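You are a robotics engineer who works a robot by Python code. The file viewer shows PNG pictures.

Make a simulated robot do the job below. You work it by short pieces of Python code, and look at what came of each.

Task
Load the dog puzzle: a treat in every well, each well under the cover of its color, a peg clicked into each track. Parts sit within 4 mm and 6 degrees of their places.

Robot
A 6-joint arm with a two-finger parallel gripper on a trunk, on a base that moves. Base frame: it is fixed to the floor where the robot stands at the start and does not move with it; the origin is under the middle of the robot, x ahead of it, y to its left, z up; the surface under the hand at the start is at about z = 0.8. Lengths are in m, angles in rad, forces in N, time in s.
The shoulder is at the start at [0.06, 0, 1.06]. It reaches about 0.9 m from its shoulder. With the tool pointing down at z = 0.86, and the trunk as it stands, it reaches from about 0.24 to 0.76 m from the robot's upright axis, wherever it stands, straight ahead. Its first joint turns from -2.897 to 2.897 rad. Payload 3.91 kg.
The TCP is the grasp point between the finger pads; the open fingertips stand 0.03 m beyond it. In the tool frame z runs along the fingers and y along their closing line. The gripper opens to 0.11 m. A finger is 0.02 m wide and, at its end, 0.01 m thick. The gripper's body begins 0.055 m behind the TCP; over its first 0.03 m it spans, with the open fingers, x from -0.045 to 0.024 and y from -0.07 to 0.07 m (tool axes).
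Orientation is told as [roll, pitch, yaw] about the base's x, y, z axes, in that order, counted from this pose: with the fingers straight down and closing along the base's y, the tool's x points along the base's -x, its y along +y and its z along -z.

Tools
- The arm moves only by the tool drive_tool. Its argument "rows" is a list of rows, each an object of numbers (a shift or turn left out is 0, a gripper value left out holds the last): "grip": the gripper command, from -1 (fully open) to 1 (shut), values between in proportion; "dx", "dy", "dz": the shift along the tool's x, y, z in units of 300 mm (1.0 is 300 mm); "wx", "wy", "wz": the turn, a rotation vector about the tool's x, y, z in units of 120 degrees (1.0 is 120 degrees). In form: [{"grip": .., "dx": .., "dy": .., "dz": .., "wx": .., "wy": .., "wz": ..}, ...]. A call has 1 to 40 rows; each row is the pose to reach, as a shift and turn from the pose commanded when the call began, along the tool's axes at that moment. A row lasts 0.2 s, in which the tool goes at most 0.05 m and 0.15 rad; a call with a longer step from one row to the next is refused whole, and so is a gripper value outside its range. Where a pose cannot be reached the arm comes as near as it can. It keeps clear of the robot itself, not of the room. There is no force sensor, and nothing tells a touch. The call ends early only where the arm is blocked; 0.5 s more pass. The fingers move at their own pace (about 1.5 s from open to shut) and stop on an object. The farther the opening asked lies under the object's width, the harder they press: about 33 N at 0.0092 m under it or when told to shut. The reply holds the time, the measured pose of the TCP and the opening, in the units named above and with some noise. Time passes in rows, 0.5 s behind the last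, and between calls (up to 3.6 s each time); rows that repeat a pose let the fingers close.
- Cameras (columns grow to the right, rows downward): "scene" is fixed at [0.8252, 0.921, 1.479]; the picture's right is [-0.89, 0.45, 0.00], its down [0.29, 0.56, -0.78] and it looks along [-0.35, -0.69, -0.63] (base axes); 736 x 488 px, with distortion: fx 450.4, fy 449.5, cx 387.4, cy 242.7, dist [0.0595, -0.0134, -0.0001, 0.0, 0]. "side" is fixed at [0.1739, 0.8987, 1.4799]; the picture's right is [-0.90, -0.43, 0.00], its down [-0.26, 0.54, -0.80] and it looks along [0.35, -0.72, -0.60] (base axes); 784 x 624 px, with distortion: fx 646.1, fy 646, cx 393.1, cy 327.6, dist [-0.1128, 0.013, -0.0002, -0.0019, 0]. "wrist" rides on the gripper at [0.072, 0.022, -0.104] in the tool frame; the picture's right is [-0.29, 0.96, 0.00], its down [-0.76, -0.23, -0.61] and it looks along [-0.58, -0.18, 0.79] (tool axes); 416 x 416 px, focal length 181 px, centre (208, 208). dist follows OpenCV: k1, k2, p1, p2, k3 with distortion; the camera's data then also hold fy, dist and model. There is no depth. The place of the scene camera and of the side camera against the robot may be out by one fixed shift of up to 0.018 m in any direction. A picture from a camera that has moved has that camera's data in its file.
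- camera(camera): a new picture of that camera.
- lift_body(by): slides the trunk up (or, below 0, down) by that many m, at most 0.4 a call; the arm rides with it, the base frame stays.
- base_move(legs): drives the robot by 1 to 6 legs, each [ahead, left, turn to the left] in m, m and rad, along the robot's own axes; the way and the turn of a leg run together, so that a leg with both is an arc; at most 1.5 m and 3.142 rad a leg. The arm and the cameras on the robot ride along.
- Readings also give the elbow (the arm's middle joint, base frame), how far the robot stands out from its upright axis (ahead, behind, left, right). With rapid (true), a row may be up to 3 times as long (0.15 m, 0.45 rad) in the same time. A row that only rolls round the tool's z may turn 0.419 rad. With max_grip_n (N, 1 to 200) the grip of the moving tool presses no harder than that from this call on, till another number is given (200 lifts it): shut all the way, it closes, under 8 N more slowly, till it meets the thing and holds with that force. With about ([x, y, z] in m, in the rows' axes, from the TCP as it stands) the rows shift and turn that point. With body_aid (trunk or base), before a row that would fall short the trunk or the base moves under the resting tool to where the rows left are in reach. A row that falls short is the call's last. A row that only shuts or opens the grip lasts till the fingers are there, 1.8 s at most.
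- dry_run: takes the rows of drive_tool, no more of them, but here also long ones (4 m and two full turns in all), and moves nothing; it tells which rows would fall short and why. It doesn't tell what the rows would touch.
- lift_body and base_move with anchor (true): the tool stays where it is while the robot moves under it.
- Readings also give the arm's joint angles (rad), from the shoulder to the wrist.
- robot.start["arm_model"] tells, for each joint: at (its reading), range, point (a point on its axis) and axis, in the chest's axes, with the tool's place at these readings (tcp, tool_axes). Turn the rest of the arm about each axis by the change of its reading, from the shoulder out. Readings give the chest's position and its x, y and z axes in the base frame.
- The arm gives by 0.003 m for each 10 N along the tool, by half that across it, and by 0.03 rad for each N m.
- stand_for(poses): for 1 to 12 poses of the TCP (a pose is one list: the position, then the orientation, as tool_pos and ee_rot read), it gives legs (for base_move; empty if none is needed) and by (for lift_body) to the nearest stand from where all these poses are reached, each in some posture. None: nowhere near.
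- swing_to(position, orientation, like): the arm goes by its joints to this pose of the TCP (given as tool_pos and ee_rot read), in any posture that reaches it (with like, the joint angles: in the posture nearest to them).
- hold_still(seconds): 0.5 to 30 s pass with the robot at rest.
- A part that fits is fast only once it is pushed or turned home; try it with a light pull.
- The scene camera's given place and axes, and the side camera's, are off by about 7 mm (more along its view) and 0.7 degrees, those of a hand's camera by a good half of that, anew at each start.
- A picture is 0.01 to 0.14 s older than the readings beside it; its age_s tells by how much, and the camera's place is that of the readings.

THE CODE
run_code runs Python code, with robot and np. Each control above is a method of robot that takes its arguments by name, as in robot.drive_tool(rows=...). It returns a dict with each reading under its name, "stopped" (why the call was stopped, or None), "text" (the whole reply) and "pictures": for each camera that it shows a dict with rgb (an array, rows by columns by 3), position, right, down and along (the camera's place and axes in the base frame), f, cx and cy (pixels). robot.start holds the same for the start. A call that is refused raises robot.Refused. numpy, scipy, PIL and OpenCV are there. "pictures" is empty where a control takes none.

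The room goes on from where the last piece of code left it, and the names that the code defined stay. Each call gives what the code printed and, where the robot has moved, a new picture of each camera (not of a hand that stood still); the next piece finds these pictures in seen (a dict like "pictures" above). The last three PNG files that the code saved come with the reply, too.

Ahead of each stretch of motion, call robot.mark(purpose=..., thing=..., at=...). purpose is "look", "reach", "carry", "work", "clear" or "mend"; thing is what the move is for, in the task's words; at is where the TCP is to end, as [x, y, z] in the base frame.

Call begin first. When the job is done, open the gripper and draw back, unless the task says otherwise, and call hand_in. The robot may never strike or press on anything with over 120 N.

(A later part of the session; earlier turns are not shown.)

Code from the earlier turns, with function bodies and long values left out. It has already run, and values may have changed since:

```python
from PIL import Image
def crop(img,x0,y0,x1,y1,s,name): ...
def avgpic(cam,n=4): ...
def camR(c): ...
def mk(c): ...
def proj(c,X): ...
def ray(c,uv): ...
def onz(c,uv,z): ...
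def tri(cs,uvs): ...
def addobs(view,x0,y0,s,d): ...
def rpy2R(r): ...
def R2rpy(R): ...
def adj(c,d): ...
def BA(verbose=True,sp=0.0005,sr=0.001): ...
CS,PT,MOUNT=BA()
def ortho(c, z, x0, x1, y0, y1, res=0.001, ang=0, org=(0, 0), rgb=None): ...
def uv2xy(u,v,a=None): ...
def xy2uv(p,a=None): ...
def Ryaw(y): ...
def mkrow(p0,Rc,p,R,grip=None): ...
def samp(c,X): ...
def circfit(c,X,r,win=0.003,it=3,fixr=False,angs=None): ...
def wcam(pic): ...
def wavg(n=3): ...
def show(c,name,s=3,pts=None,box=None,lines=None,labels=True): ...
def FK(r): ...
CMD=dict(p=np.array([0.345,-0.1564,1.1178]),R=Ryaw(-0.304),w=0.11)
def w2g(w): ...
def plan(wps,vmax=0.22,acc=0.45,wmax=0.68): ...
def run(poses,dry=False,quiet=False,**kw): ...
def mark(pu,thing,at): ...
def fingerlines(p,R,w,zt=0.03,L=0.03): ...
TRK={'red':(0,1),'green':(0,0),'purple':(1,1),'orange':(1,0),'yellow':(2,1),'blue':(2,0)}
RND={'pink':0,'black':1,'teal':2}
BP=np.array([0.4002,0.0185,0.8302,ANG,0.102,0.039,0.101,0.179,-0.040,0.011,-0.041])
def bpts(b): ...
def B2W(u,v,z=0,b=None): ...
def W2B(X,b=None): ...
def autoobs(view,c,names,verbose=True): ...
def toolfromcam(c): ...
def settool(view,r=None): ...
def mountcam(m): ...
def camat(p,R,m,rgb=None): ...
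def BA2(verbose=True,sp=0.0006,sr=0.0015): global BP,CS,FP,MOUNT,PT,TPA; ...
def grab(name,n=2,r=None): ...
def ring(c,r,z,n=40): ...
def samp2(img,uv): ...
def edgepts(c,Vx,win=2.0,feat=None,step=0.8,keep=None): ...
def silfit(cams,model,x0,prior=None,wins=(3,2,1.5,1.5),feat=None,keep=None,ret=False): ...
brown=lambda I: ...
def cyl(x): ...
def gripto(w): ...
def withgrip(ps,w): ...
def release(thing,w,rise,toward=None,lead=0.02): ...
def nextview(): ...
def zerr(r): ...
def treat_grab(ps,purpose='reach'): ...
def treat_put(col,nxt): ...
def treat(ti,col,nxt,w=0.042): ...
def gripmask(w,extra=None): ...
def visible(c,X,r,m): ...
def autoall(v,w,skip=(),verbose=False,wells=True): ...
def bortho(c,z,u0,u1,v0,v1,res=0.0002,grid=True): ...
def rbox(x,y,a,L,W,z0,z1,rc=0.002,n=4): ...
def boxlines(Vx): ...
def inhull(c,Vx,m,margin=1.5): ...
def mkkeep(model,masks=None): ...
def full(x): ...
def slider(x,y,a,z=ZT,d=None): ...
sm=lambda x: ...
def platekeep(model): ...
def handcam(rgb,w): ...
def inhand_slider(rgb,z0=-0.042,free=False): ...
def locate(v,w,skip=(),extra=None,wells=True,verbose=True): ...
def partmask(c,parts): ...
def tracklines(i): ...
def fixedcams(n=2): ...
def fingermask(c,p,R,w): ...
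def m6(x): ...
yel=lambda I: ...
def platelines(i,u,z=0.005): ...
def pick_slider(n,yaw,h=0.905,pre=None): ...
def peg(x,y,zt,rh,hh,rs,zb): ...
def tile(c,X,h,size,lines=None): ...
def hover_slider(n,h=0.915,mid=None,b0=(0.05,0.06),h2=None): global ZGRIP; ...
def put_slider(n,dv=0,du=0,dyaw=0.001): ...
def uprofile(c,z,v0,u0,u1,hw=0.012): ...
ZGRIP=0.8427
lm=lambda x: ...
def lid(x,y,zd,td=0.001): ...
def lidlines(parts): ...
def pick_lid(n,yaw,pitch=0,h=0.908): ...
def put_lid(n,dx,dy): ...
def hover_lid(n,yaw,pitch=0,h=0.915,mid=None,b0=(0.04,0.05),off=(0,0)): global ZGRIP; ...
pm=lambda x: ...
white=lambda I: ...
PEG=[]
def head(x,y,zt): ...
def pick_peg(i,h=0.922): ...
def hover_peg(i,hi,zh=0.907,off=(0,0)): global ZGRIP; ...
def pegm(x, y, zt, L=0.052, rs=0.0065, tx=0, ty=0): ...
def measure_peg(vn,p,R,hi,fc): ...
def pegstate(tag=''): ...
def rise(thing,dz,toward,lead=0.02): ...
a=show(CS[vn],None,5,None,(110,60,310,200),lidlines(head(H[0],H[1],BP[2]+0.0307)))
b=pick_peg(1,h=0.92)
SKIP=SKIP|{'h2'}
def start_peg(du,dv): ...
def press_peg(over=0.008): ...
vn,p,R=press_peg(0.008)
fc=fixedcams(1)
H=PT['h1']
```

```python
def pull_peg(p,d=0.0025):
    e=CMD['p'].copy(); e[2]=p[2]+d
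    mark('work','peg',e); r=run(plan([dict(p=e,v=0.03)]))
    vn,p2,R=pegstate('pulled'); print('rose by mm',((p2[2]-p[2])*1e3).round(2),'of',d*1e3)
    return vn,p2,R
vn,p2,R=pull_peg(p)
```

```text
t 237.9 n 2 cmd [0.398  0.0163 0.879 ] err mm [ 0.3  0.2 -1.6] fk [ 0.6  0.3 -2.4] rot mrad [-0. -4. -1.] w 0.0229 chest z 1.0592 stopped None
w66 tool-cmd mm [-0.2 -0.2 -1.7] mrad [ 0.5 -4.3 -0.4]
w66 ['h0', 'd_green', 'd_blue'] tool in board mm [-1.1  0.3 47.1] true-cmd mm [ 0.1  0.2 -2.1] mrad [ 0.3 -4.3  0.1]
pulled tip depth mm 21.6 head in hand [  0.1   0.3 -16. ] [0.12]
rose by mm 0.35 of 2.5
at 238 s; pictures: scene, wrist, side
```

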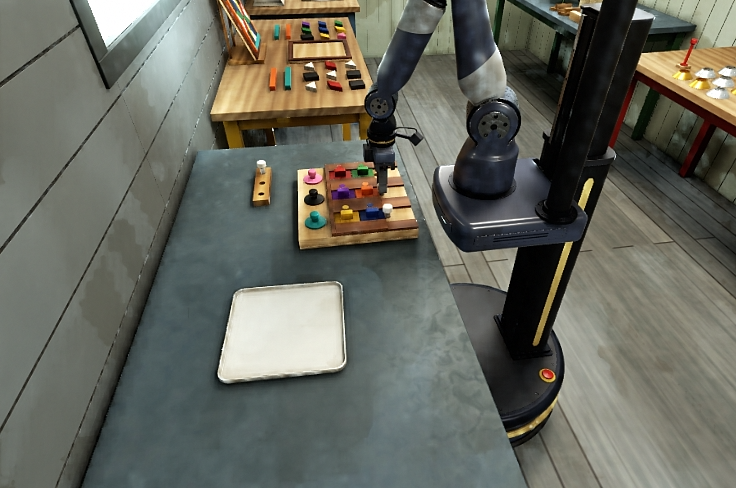

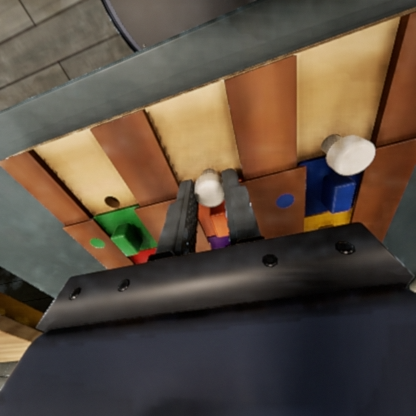

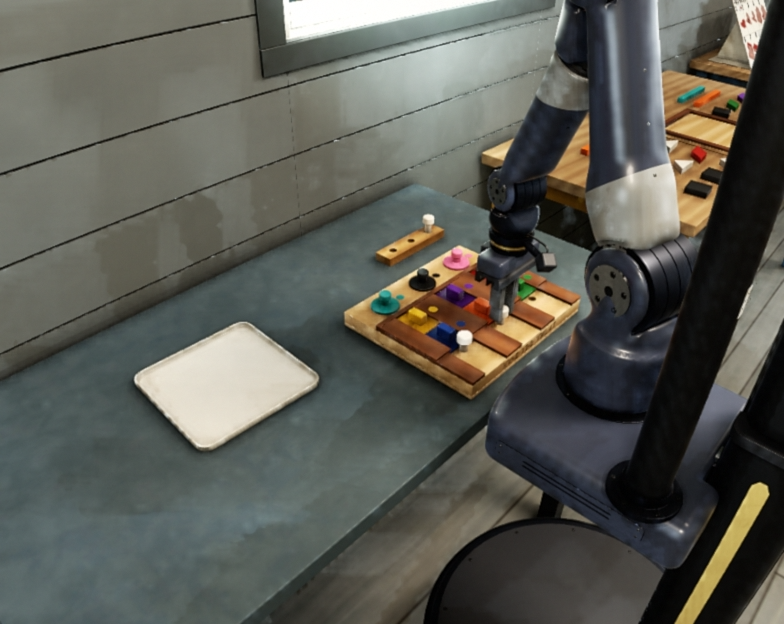

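```python
SKIP=SKIP|{'h1'}
PEG[2][:2]=[0.6447,-0.2483]
release('peg',0.034,0.04,PEG[2])
vn,c=nextview(); locate(vn,0.034,skip=SKIP,verbose=False)
a=show(CS[vn],None,4,None,(140,60,390,235),lidlines(head(*PT['h1'][:2],BP[2]+0.0307))+lidlines(head(*PT['h2'][:2],BP[2]+0.0307)))
b=pick_peg(2,h=0.92)
Image.fromarray(np.hstack([a,b])).save('a.png')
```

```text
t 239.5 n 5 cmd [0.4116 0.0017 0.919 ] err mm [-0.4 -0.3 -0.4] fk [ 0.4  1.  -0.3] rot mrad [-0. -4. -1.] w 0.0335 chest z 1.0597 stopped None
w67 tool-cmd mm [-0.1  0.5  0. ] mrad [ 0.8 -2.8 -0.3]
w67 ['h0', 'd_green', 'd_purple', 'd_blue'] tool in board mm [16.  -9.1 89.5] true-cmd mm [0.  0.7 0.2] mrad [ 0.6 -2.7 -0.1]
t 243.1 n 13 cmd [ 0.6447 -0.2483  0.8695] err mm [-0.9 -0.8  0.6] fk [-0.4 -0.3  0.9] rot mrad [-1.  1.  3.] w 0.0397 chest z 1.0595 stopped None
p_2 tool-cmd mm [-0.6 -0.7  0.8] mrad [-0.6 -1.   1.1]
head in tool mm [ 0.5  0.3 24.3] [0.22] [ 0.6438 -0.2486]
at 243 s; pictures: scene, wrist, side, a.png
```

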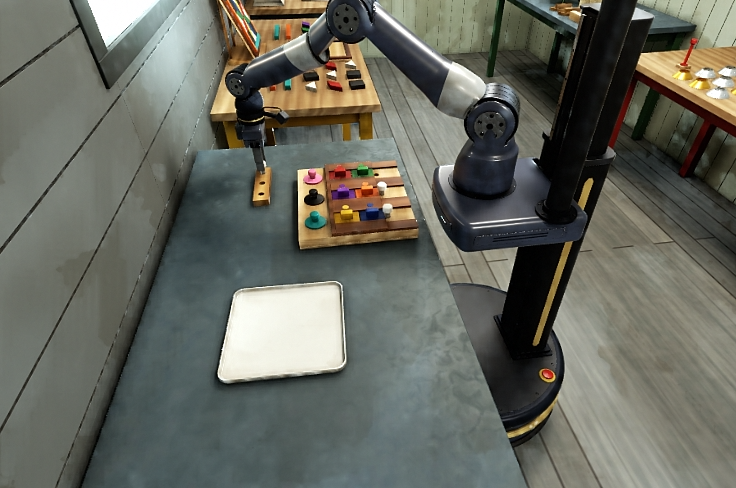

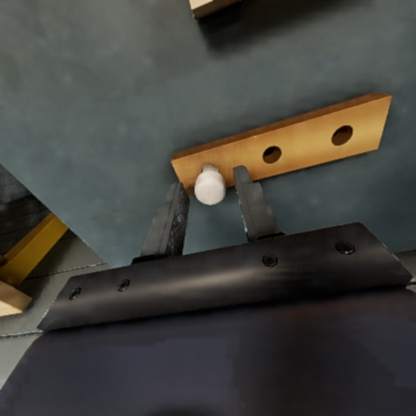

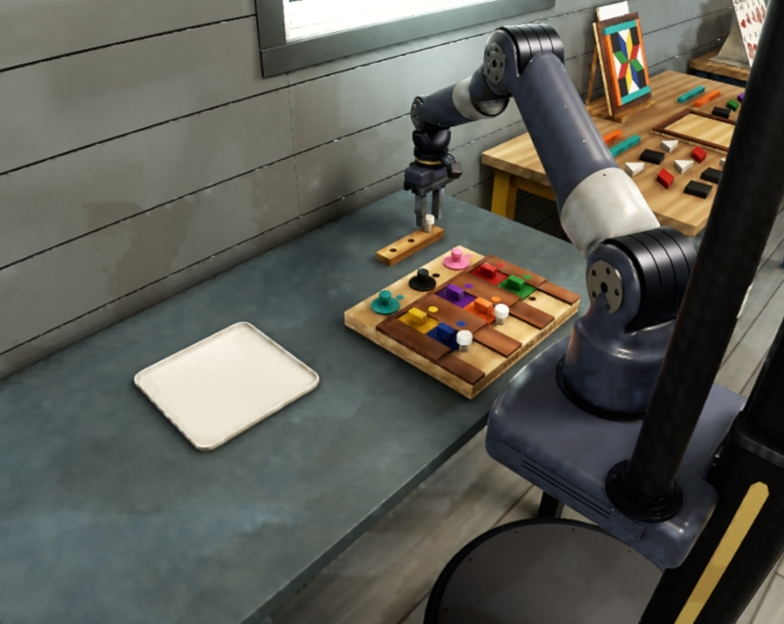

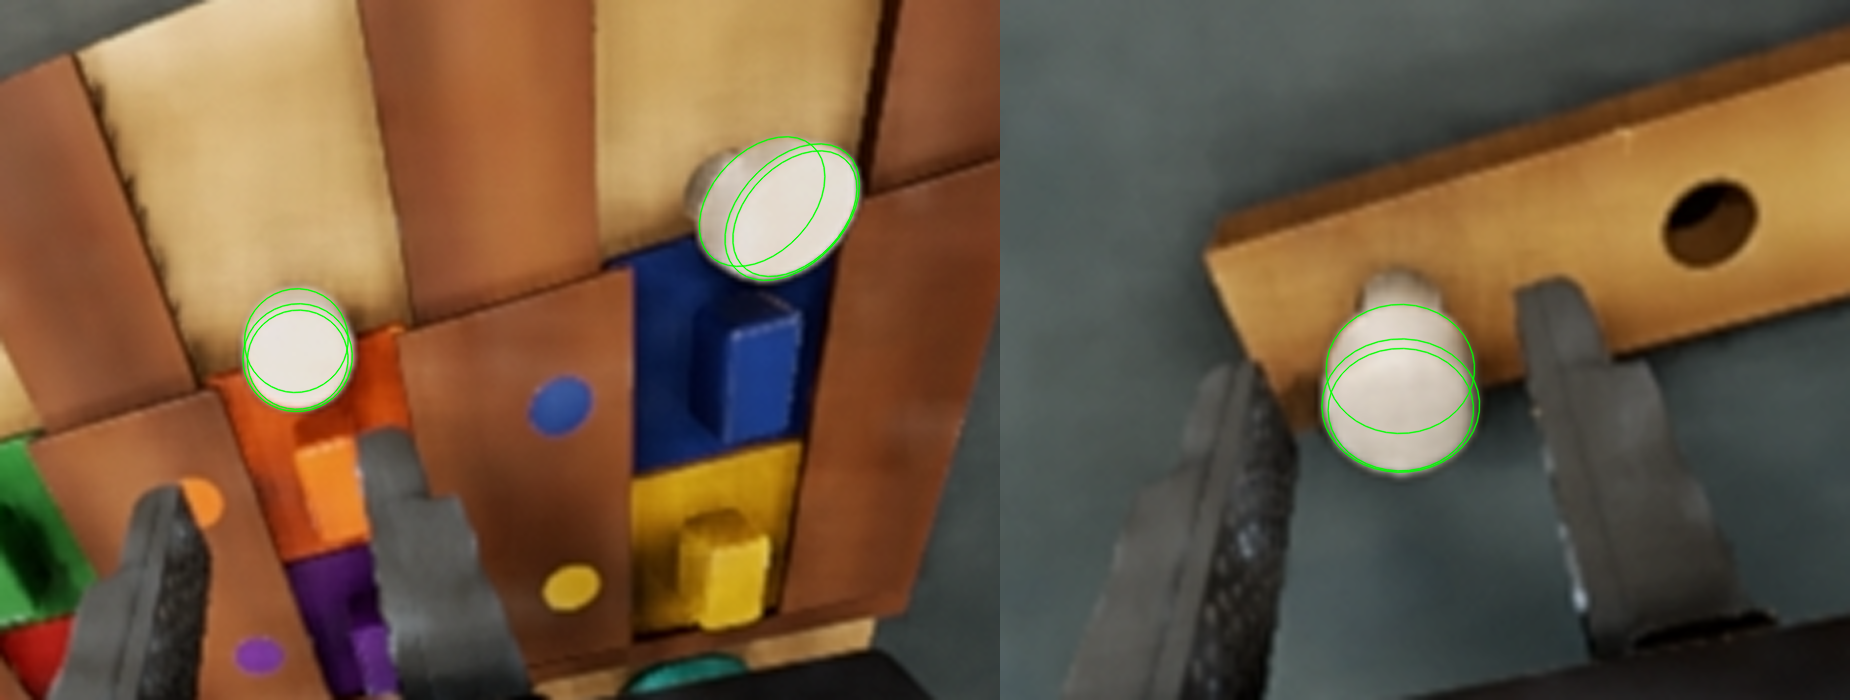

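```python
vn,p,R=hover_peg(2,0,zh=0.908,off=uv2xy(0.0,0.0003))
fc=fixedcams(2)
Image.fromarray(measure_peg(vn,p,R,0,fc)).save('a.png')
```

```text
t 244.2 n 1 cmd [ 0.6447 -0.2483  0.8695] err mm [-1.  -0.7  0.1] fk [-0.7 -0.   0.2] rot mrad [-0.  3.  3.] w 0.0225 chest z 1.0595 stopped None
t 248.2 n 15 cmd [ 0.369  -0.0797  0.908 ] err mm [-0.2  1.1  0.7] fk [-0.4 -0.   1.4] rot mrad [-0.  3.  3.] w 0.0225 chest z 1.0606 stopped None
w68 tool-cmd mm [-0.4  1.7  0.8] mrad [0.3 1.2 2.4]
w68 d_orange r8.1 e0.05 d(0.0,0.7); d_yellow r8.3 e0.18 d(-0.1,0.8); d_blue r7.8 e0.05 d(-0.2,0.6)
w68 ['d_orange', 'd_yellow', 'd_blue'] tool in board mm [ -0.6 -99.3  79. ] true-cmd mm [-0.3  1.   0.8] mrad [0.3 1.2 1.8]
wrist: tip in board [-0.35  0.54  9.39] L,r [51.8338  7.2669] [0.11]
3 cams: tip in board [-0.46  0.49  9.35] L,r [51.8831  7.2359] [0.17, 0.54, 1.02]
tool axis at tip level [-0.72  0.57 11.04]
hole seen at [-0.58 -0.58  0.  ]
hole seen at [-1.3   0.41  0.  ]
hole in wrist [0.03 0.1  0.  ]
at 248 s; pictures: scene, wrist, side, a.png
```

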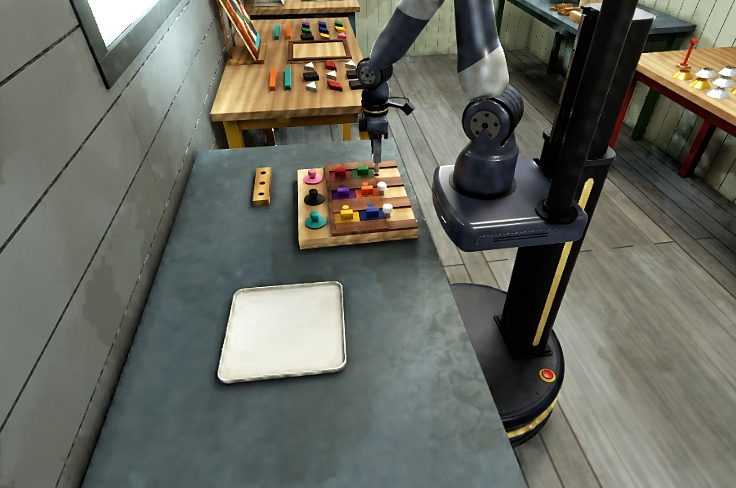

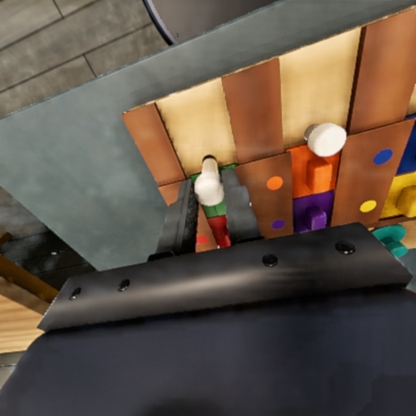

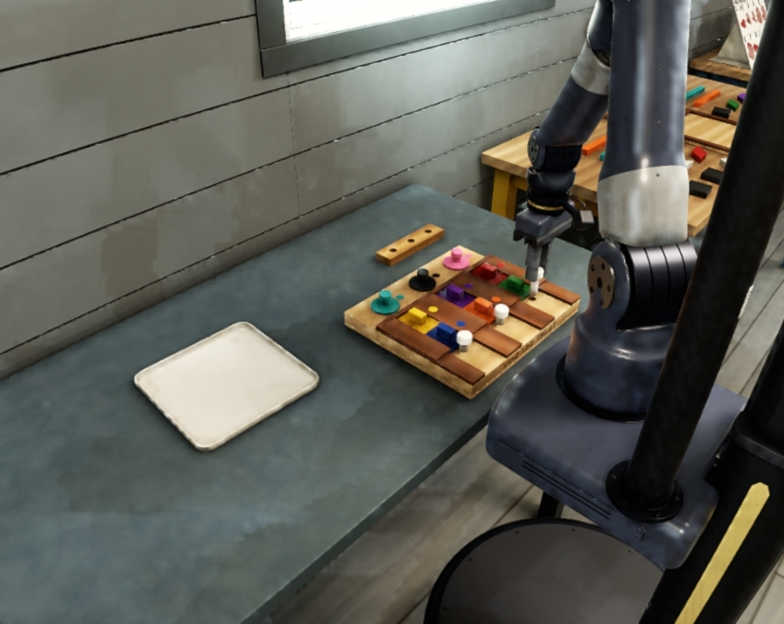

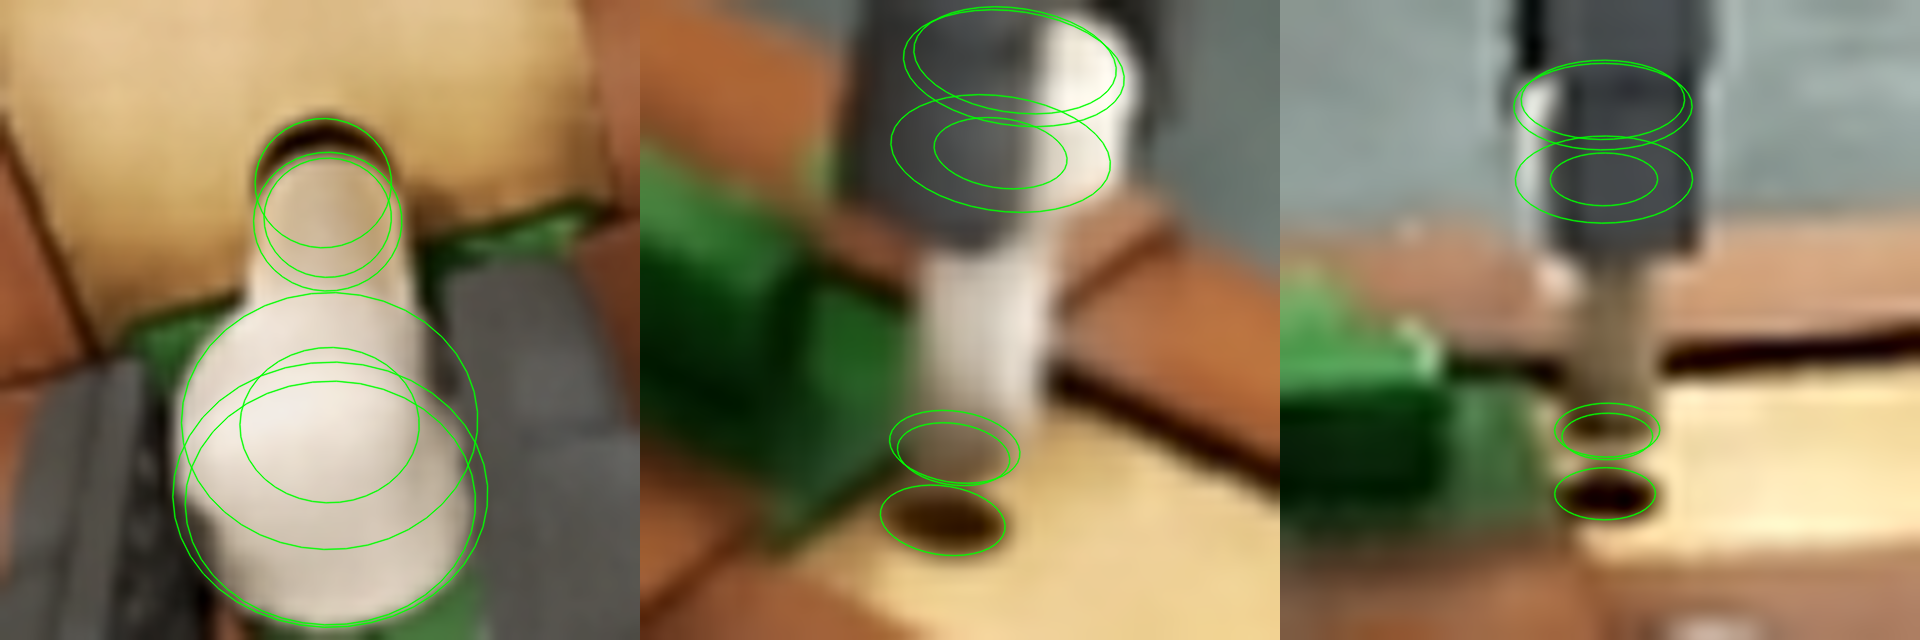

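```python
start_peg(0.0006,-0.0005)
vn,p,R=press_peg(0.008)
assert 20.5<(BP[2]-(p[2]-ZGRIP+0.8003))*1e3<23
vn,p2,R=pull_peg(p)
fc=fixedcams(1); H=PT['h0']
Image.fromarray(np.hstack([tile(CS[vn],H+[0,0,0.02],32,600),tile(fc[0],H+[0,0,0.02],20,600),tile(fc[1],H+[0,0,0.02],16,600)])).save('a.png')
```

```text
t 249.4 n 5 cmd [ 0.3694 -0.0804  0.8943] err mm [-0.5  0.5  0.2] fk [-0.  -0.4  0.1] rot mrad [-0.  3.  3.] w 0.0225 chest z 1.0606 stopped None
w69 tool-cmd mm [-0.6  0.4  0.5] mrad [0.5 2.2 0.6]
w69 ['d_orange', 'd_yellow', 'd_blue'] tool in board mm [   0.2 -100.5   64.7] true-cmd mm [-0.3  0.3  0.1] mrad [0.4 2.4 0.1]
started tip depth mm 4.8 head in hand [ -1.    0.3 -15.9] [0.1]
t 250.7 n 5 cmd [ 0.3694 -0.0804  0.8708] err mm [-0.1  1.1  5.6] fk [-0.9  1.3  5.6] rot mrad [-0.  3.  3.] w 0.0225 chest z 1.0598 stopped None
w70 tool-cmd mm [0.1 0.3 5.7] mrad [1.3 2.6 1. ]
w70 ['d_orange', 'd_yellow'] tool in board mm [   0.4 -100.1   47. ] true-cmd mm [0.  0.6 5.9] mrad [1.5 2.4 1.3]
pressed tip depth mm 22.5 head in hand [ -0.9   0.4 -15.9] [0.08]
t 251.2 n 2 cmd [ 0.3694 -0.0804  0.8793] err mm [-0.1  1.  -2.6] fk [-1.6  0.1 -1.9] rot mrad [1. 5. 1.] w 0.0225 chest z 1.0599 stopped None
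w71 tool-cmd mm [ 0.1  0.3 -2.4] mrad [2.3 3.8 0.3]
w71 ['d_orange', 'd_yellow'] tool in board mm [   0.4 -100.2   47.3] true-cmd mm [-0.   0.6 -2.2] mrad [2.5 3.6 0.6]
pulled tip depth mm 22.2 head in hand [ -0.9   0.4 -16. ] [0.07]
rose by mm 0.32 of 2.5
at 251 s; pictures: scene, wrist, side, a.png
```

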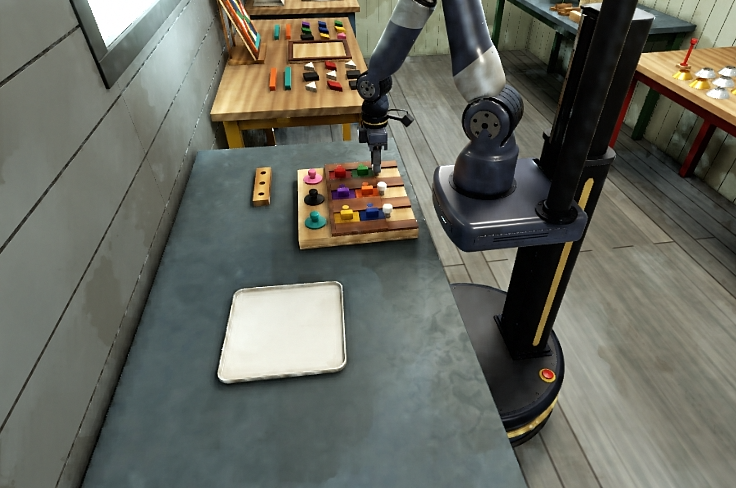

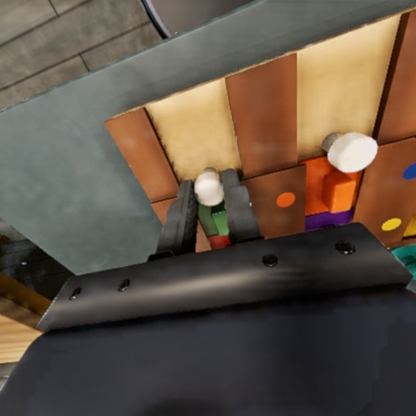

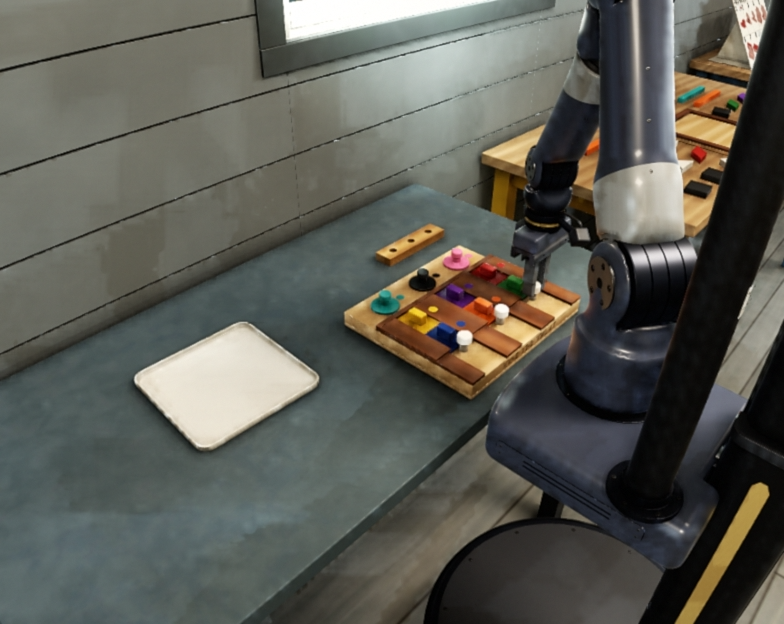

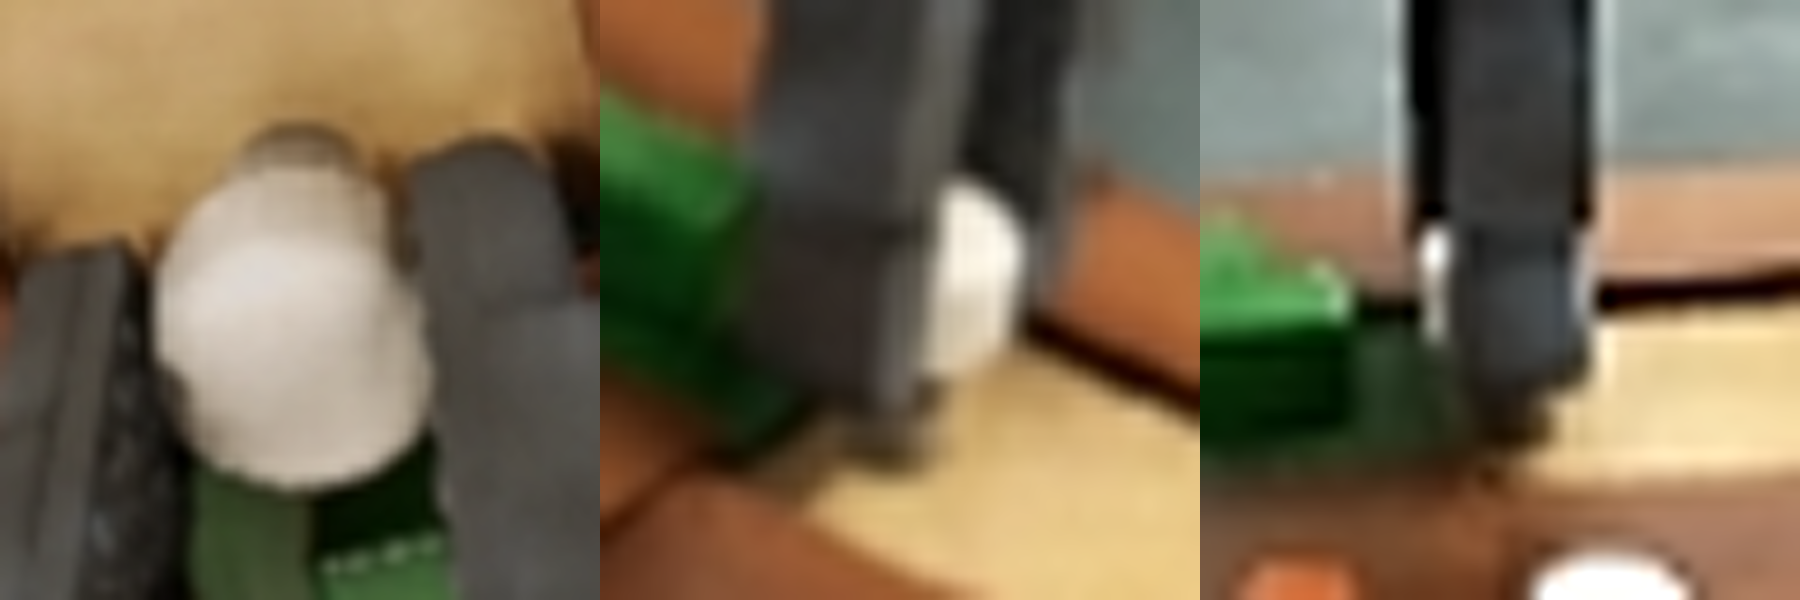

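```python
SKIP=SKIP|{'h0'}
first=[gripto(0.034)]; w0=CMD['w']; CMD['w']=0.034
p=CMD['p']; e=B2W(0.035,-0.04); e[2]=1.02
ps=plan([dict(p=p+[0,0,0.03],w=0.034,b=0),dict(p=p+[0,0,0.06],b=(0.025,0.04)),dict(p=e,w=0.11)]); CMD['w']=w0
assert 'every' in run(first+ps,dry=True)
mark('clear','peg',e); r=run(first+ps)
vn,c=nextview(); p,R=locate(vn,0.11,skip=SKIP)
c=dict(CS[vn],mask=gripmask(0.11)); fc=fixedcams(2)
for i in range(3):
    H=PT['h%d'%i]; m=lambda y:head(*y)
    y,e_=silfit([c]+fc,m,[H[0],H[1],BP[2]+0.0307],keep=mkkeep(m),feat=white); print('peg',i,((W2B(y)-W2B(H))*1e3).round(1),e_)
for n in RND:
    wl=PT['w_'+n]; m=lambda y:lid(y[0],y[1],y[2],0.004)
    y,e_=silfit([c]+fc,m,[wl[0],wl[1],BP[2]+0.0045],keep=mkkeep(m)); print('lid',n,((W2B(y)-W2B(wl))*1e3).round(1),e_)
L=sum([platelines(i,BP[5+j])[1:] for i,j in TRK.values()],[])+[lidlines(lid(*PT['w_'+n][:2],BP[2]+0.0045))[0] for n in RND]
show(c,'a.png',5,None,(100,40,400,260),L)
Image.fromarray(bortho(c,0.005,-0.07,0.215,-0.165,0.165,0.00025)).save('b.png')
show(fc[0],'c.png',5,None,(335,215,595,405))
```

```text
t 253.4 n 8 cmd [ 0.4204 -0.0328  1.02  ] err mm [-0.3  0.5 -1.2] fk [-1.8  0.3 -0.9] rot mrad [-3. -0. -1.] w 0.11 chest z 1.0603 stopped None
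w72 tool-cmd mm [-0.7  0.8 -1. ] mrad [-2.9 -0.1 -0.8]
w72 d_red r7.7 e0.14 d(0.2,0.2); d_green r7.3 e0.10 d(0.1,0.2); d_purple r8.1 e0.07 d(0.4,0.0); d_orange r8.0 e0.09 d(0.2,0.0); d_blue r7.6 e0.07 d(0.3,0.1); d_pink r7.4 e0.16 d(0.1,0.0); d_black r6.8 e0.10 d(0.6,-0.0)
w72 ['d_red', 'd_green', 'd_purple', 'd_orange', 'd_blue', 'd_pink', 'd_black'] tool in board mm [ 33.9 -39.5 189.1] true-cmd mm [-0.9  0.8 -1.1] mrad [-3.1  0.3 -0.5]
peg 0 [ 0.2 -0.3 30.5] [0.13, 0.28, 0.17]
peg 1 [-0.3  0.2 31. ] [0.08, 0.3, 0.25]
peg 2 [ 0.3 -0.1 30.4] [0.13, 0.17, 0.25]
lid pink [ 0.6 -0.9  7.2] [0.36, 0.15, 0.35]
lid black [-0.3 -0.5  3. ] [0.32, 0.3, 0.2]
lid teal [-0.5 -0.4  3.7] [nan, 0.21, 0.19]
at 253 s; pictures: scene, wrist, side, a.png, b.png, c.png
```

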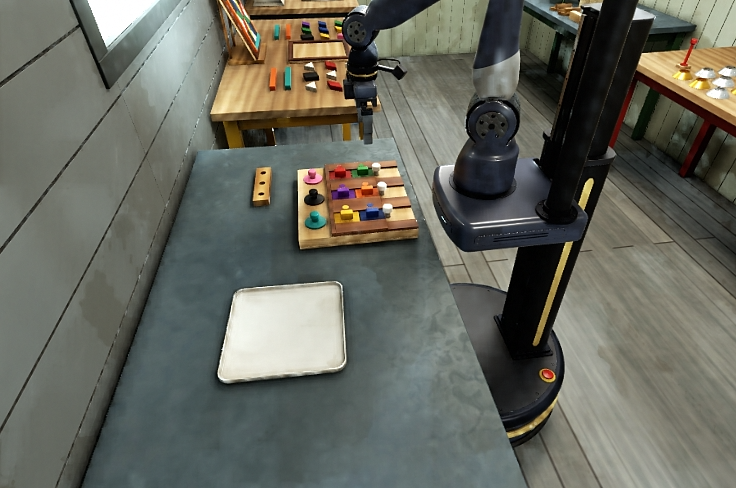

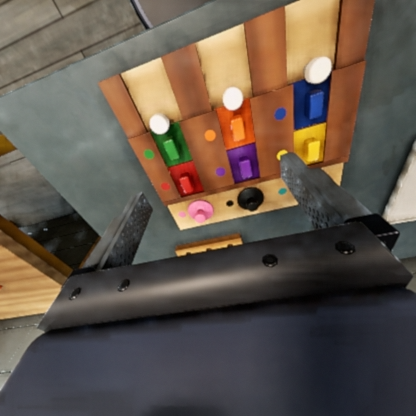

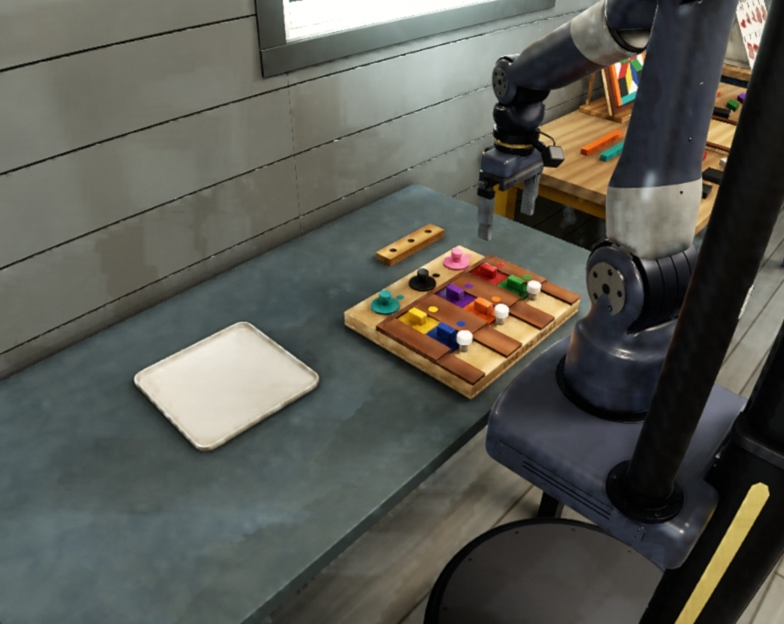

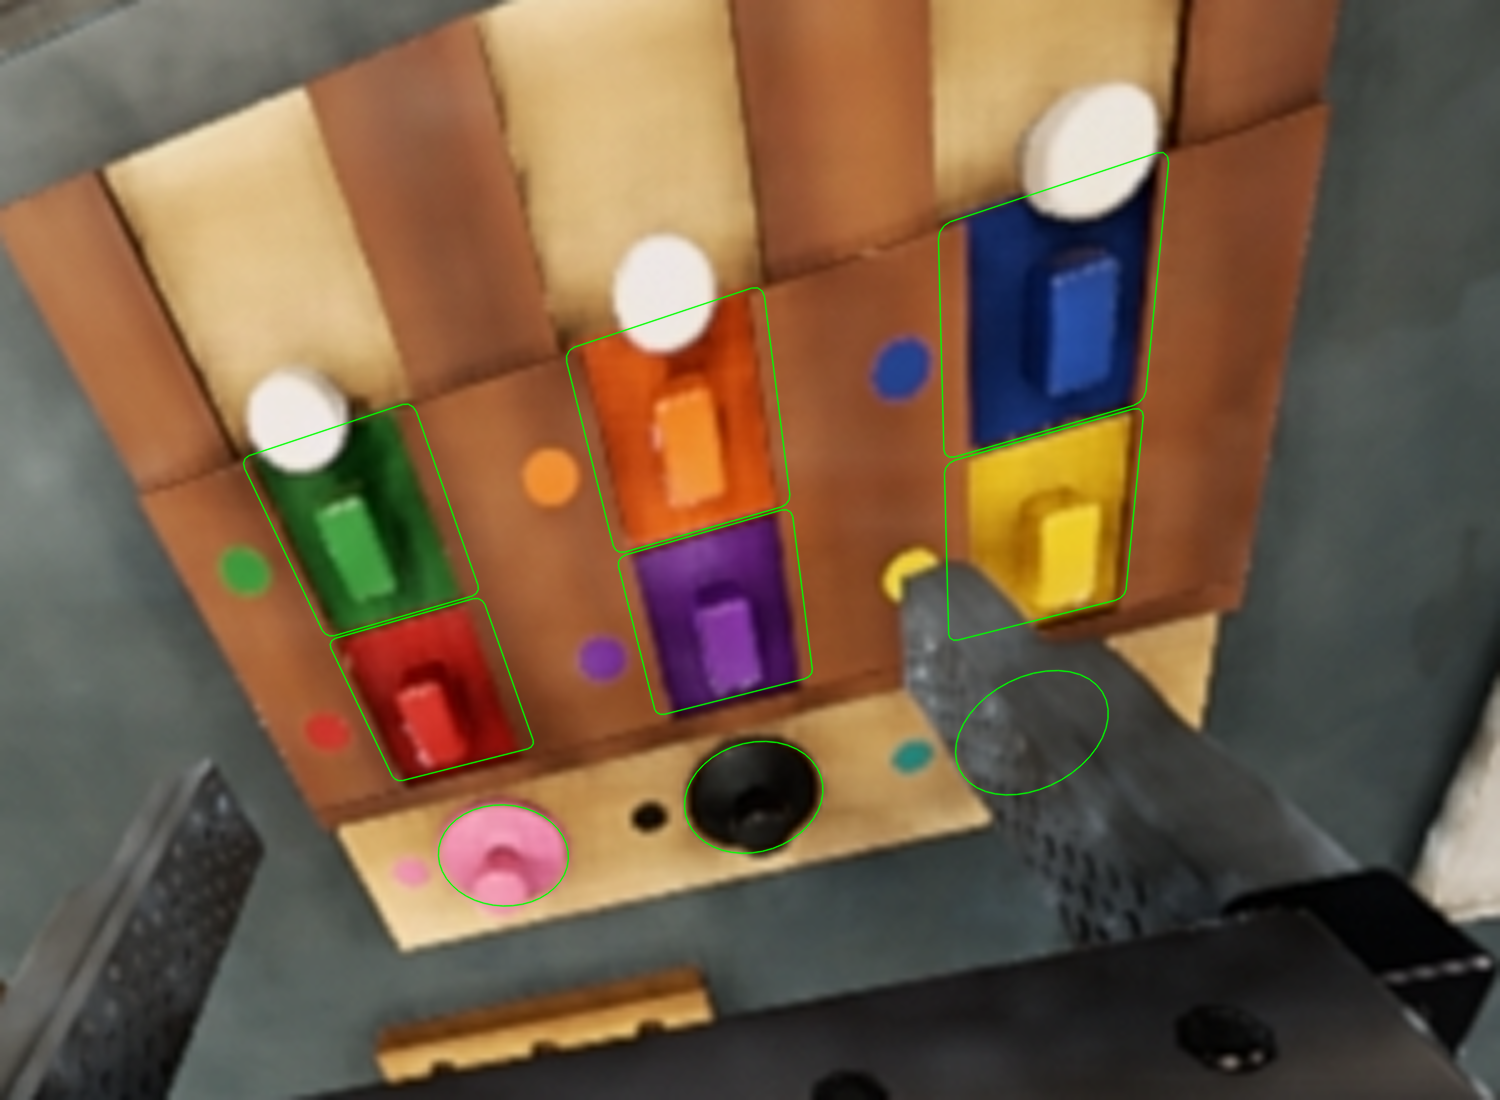

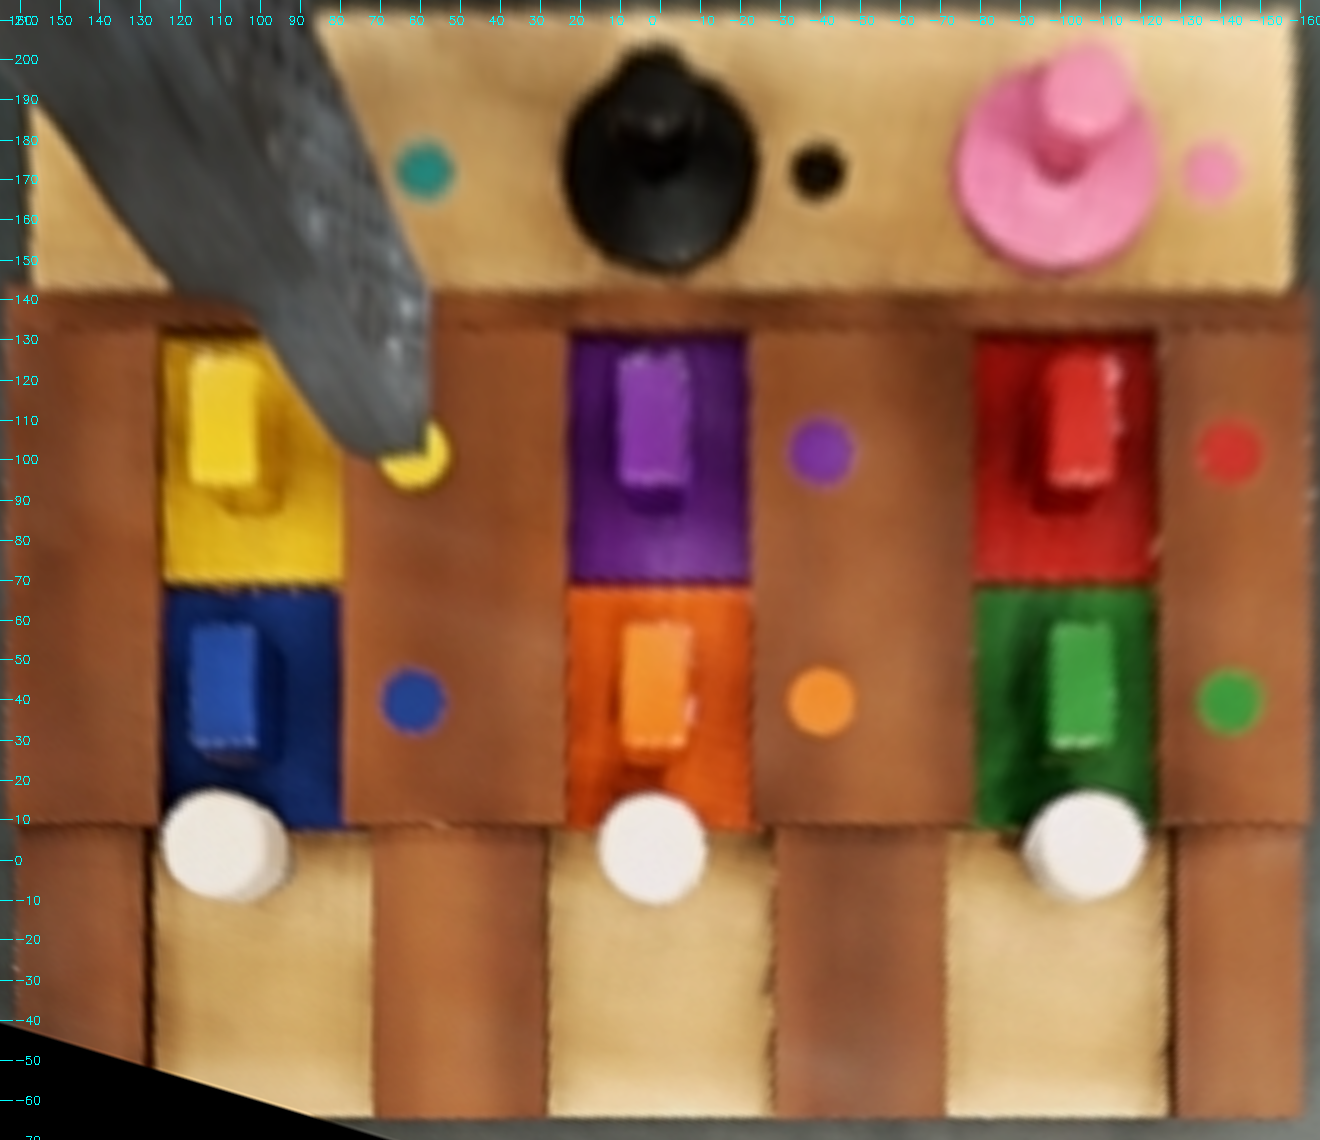

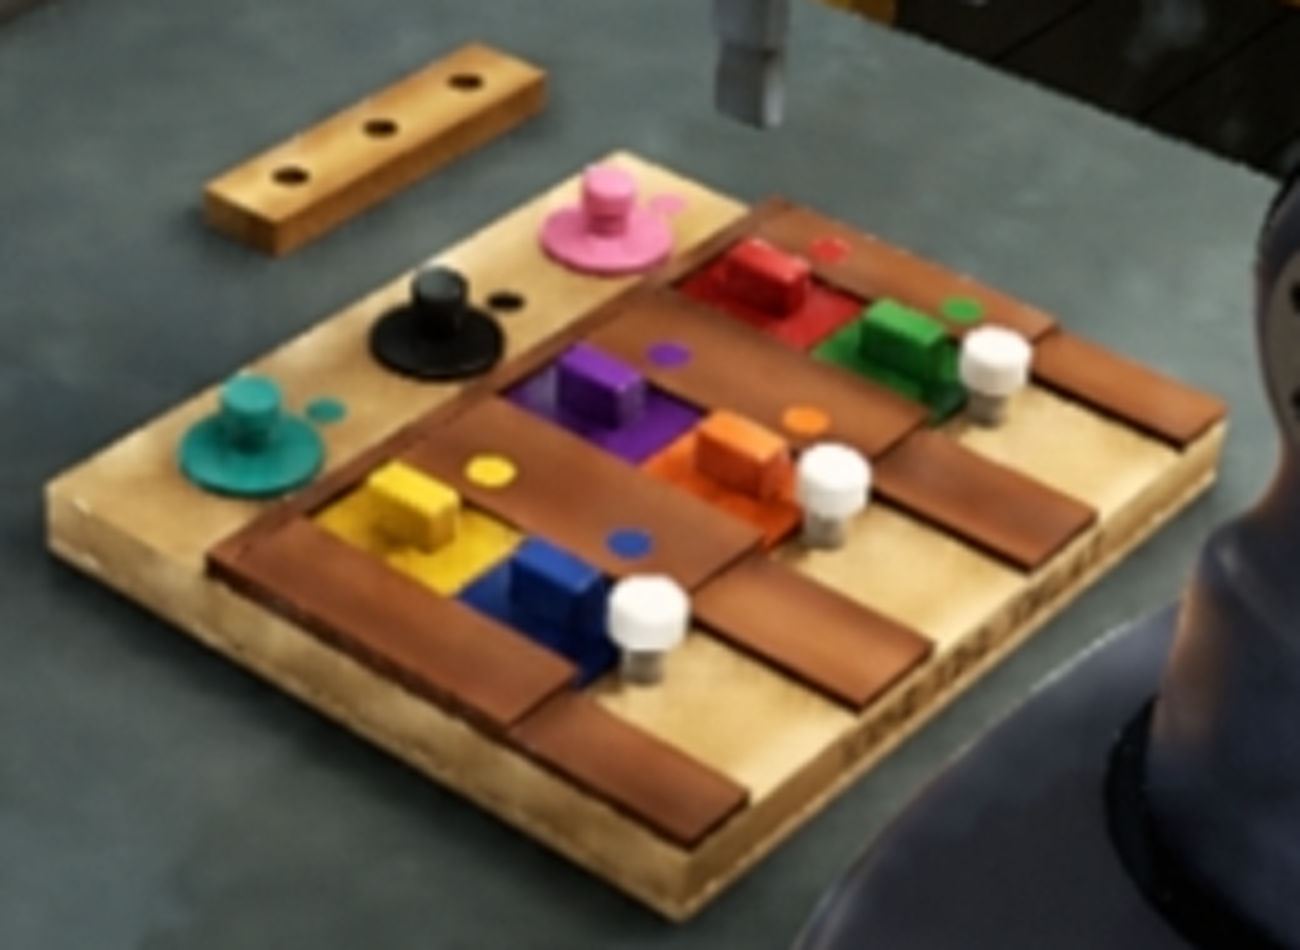

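```python
m=lambda y:lid(y[0],y[1],y[2],0.0005)
wl=PT['w_pink']
cams=[dict(CS[v],mask=gripmask(0.032)) for v in ['w50','w51','w52','w53','w54','w55']]
y,e_=silfit(cams,m,[wl[0],wl[1],BP[2]+0.0045],keep=platekeep(m)); print('pink top face',((W2B(y)-W2B(wl))*1e3).round(1),e_)
T=[]
for n,v in [('pink','w52'),('black','w55'),('teal','w56')]:
    wl=PT['w_'+n]; L=lidlines(lid(wl[0],wl[1],BP[2]+0.0045,0.0045))
    T.append(np.hstack([tile(CS[v],wl+[0,0,0.012],40,480,L),tile(fc[0],wl+[0,0,0.012],20,480,L),tile(fc[1],wl+[0,0,0.012],15,480,L)]))
Image.fromarray(np.vstack(T)).save('a.png')
```

```text
pink top face [-0.2 -0.2  4.2] [0.35, 0.25, 0.22, 0.31, 0.31, 0.4]
at 253 s; pictures: a.png
```

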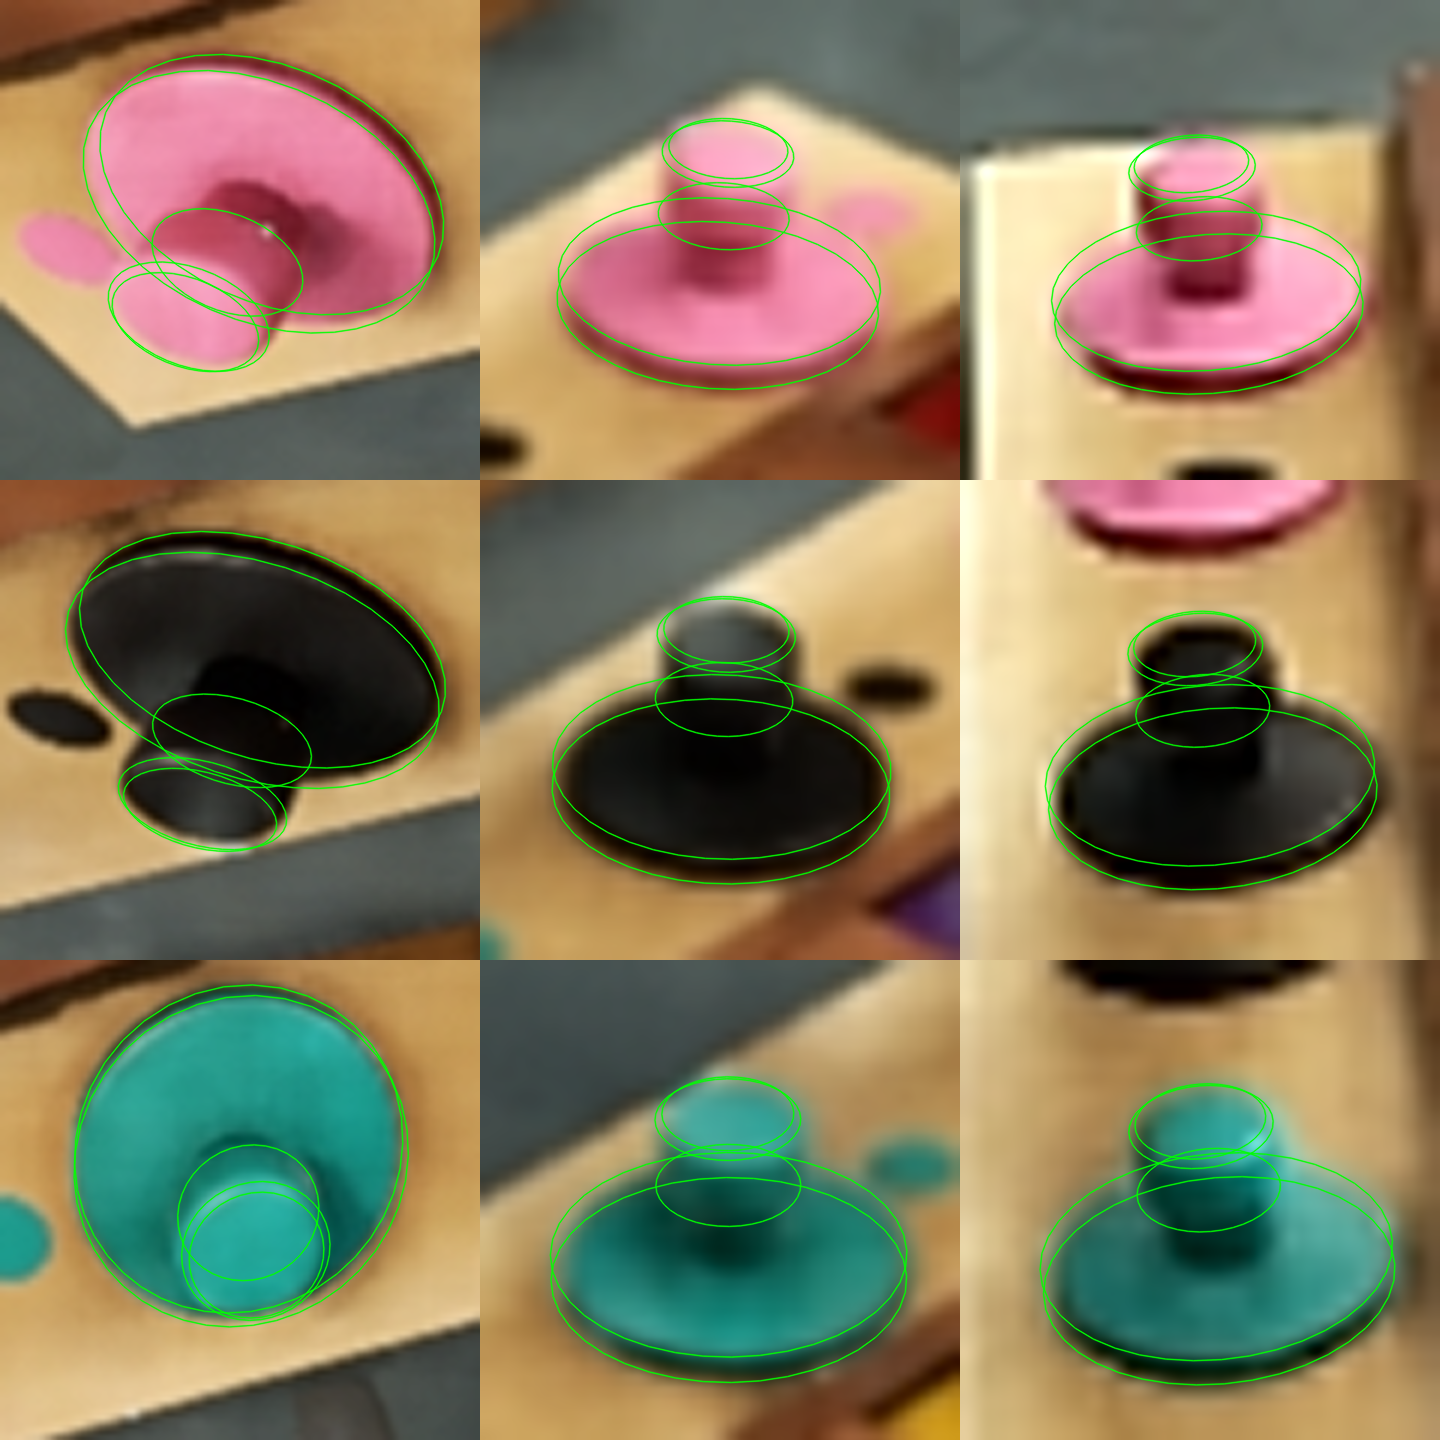

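Request:
hand_in()

```text
Handed in.
```

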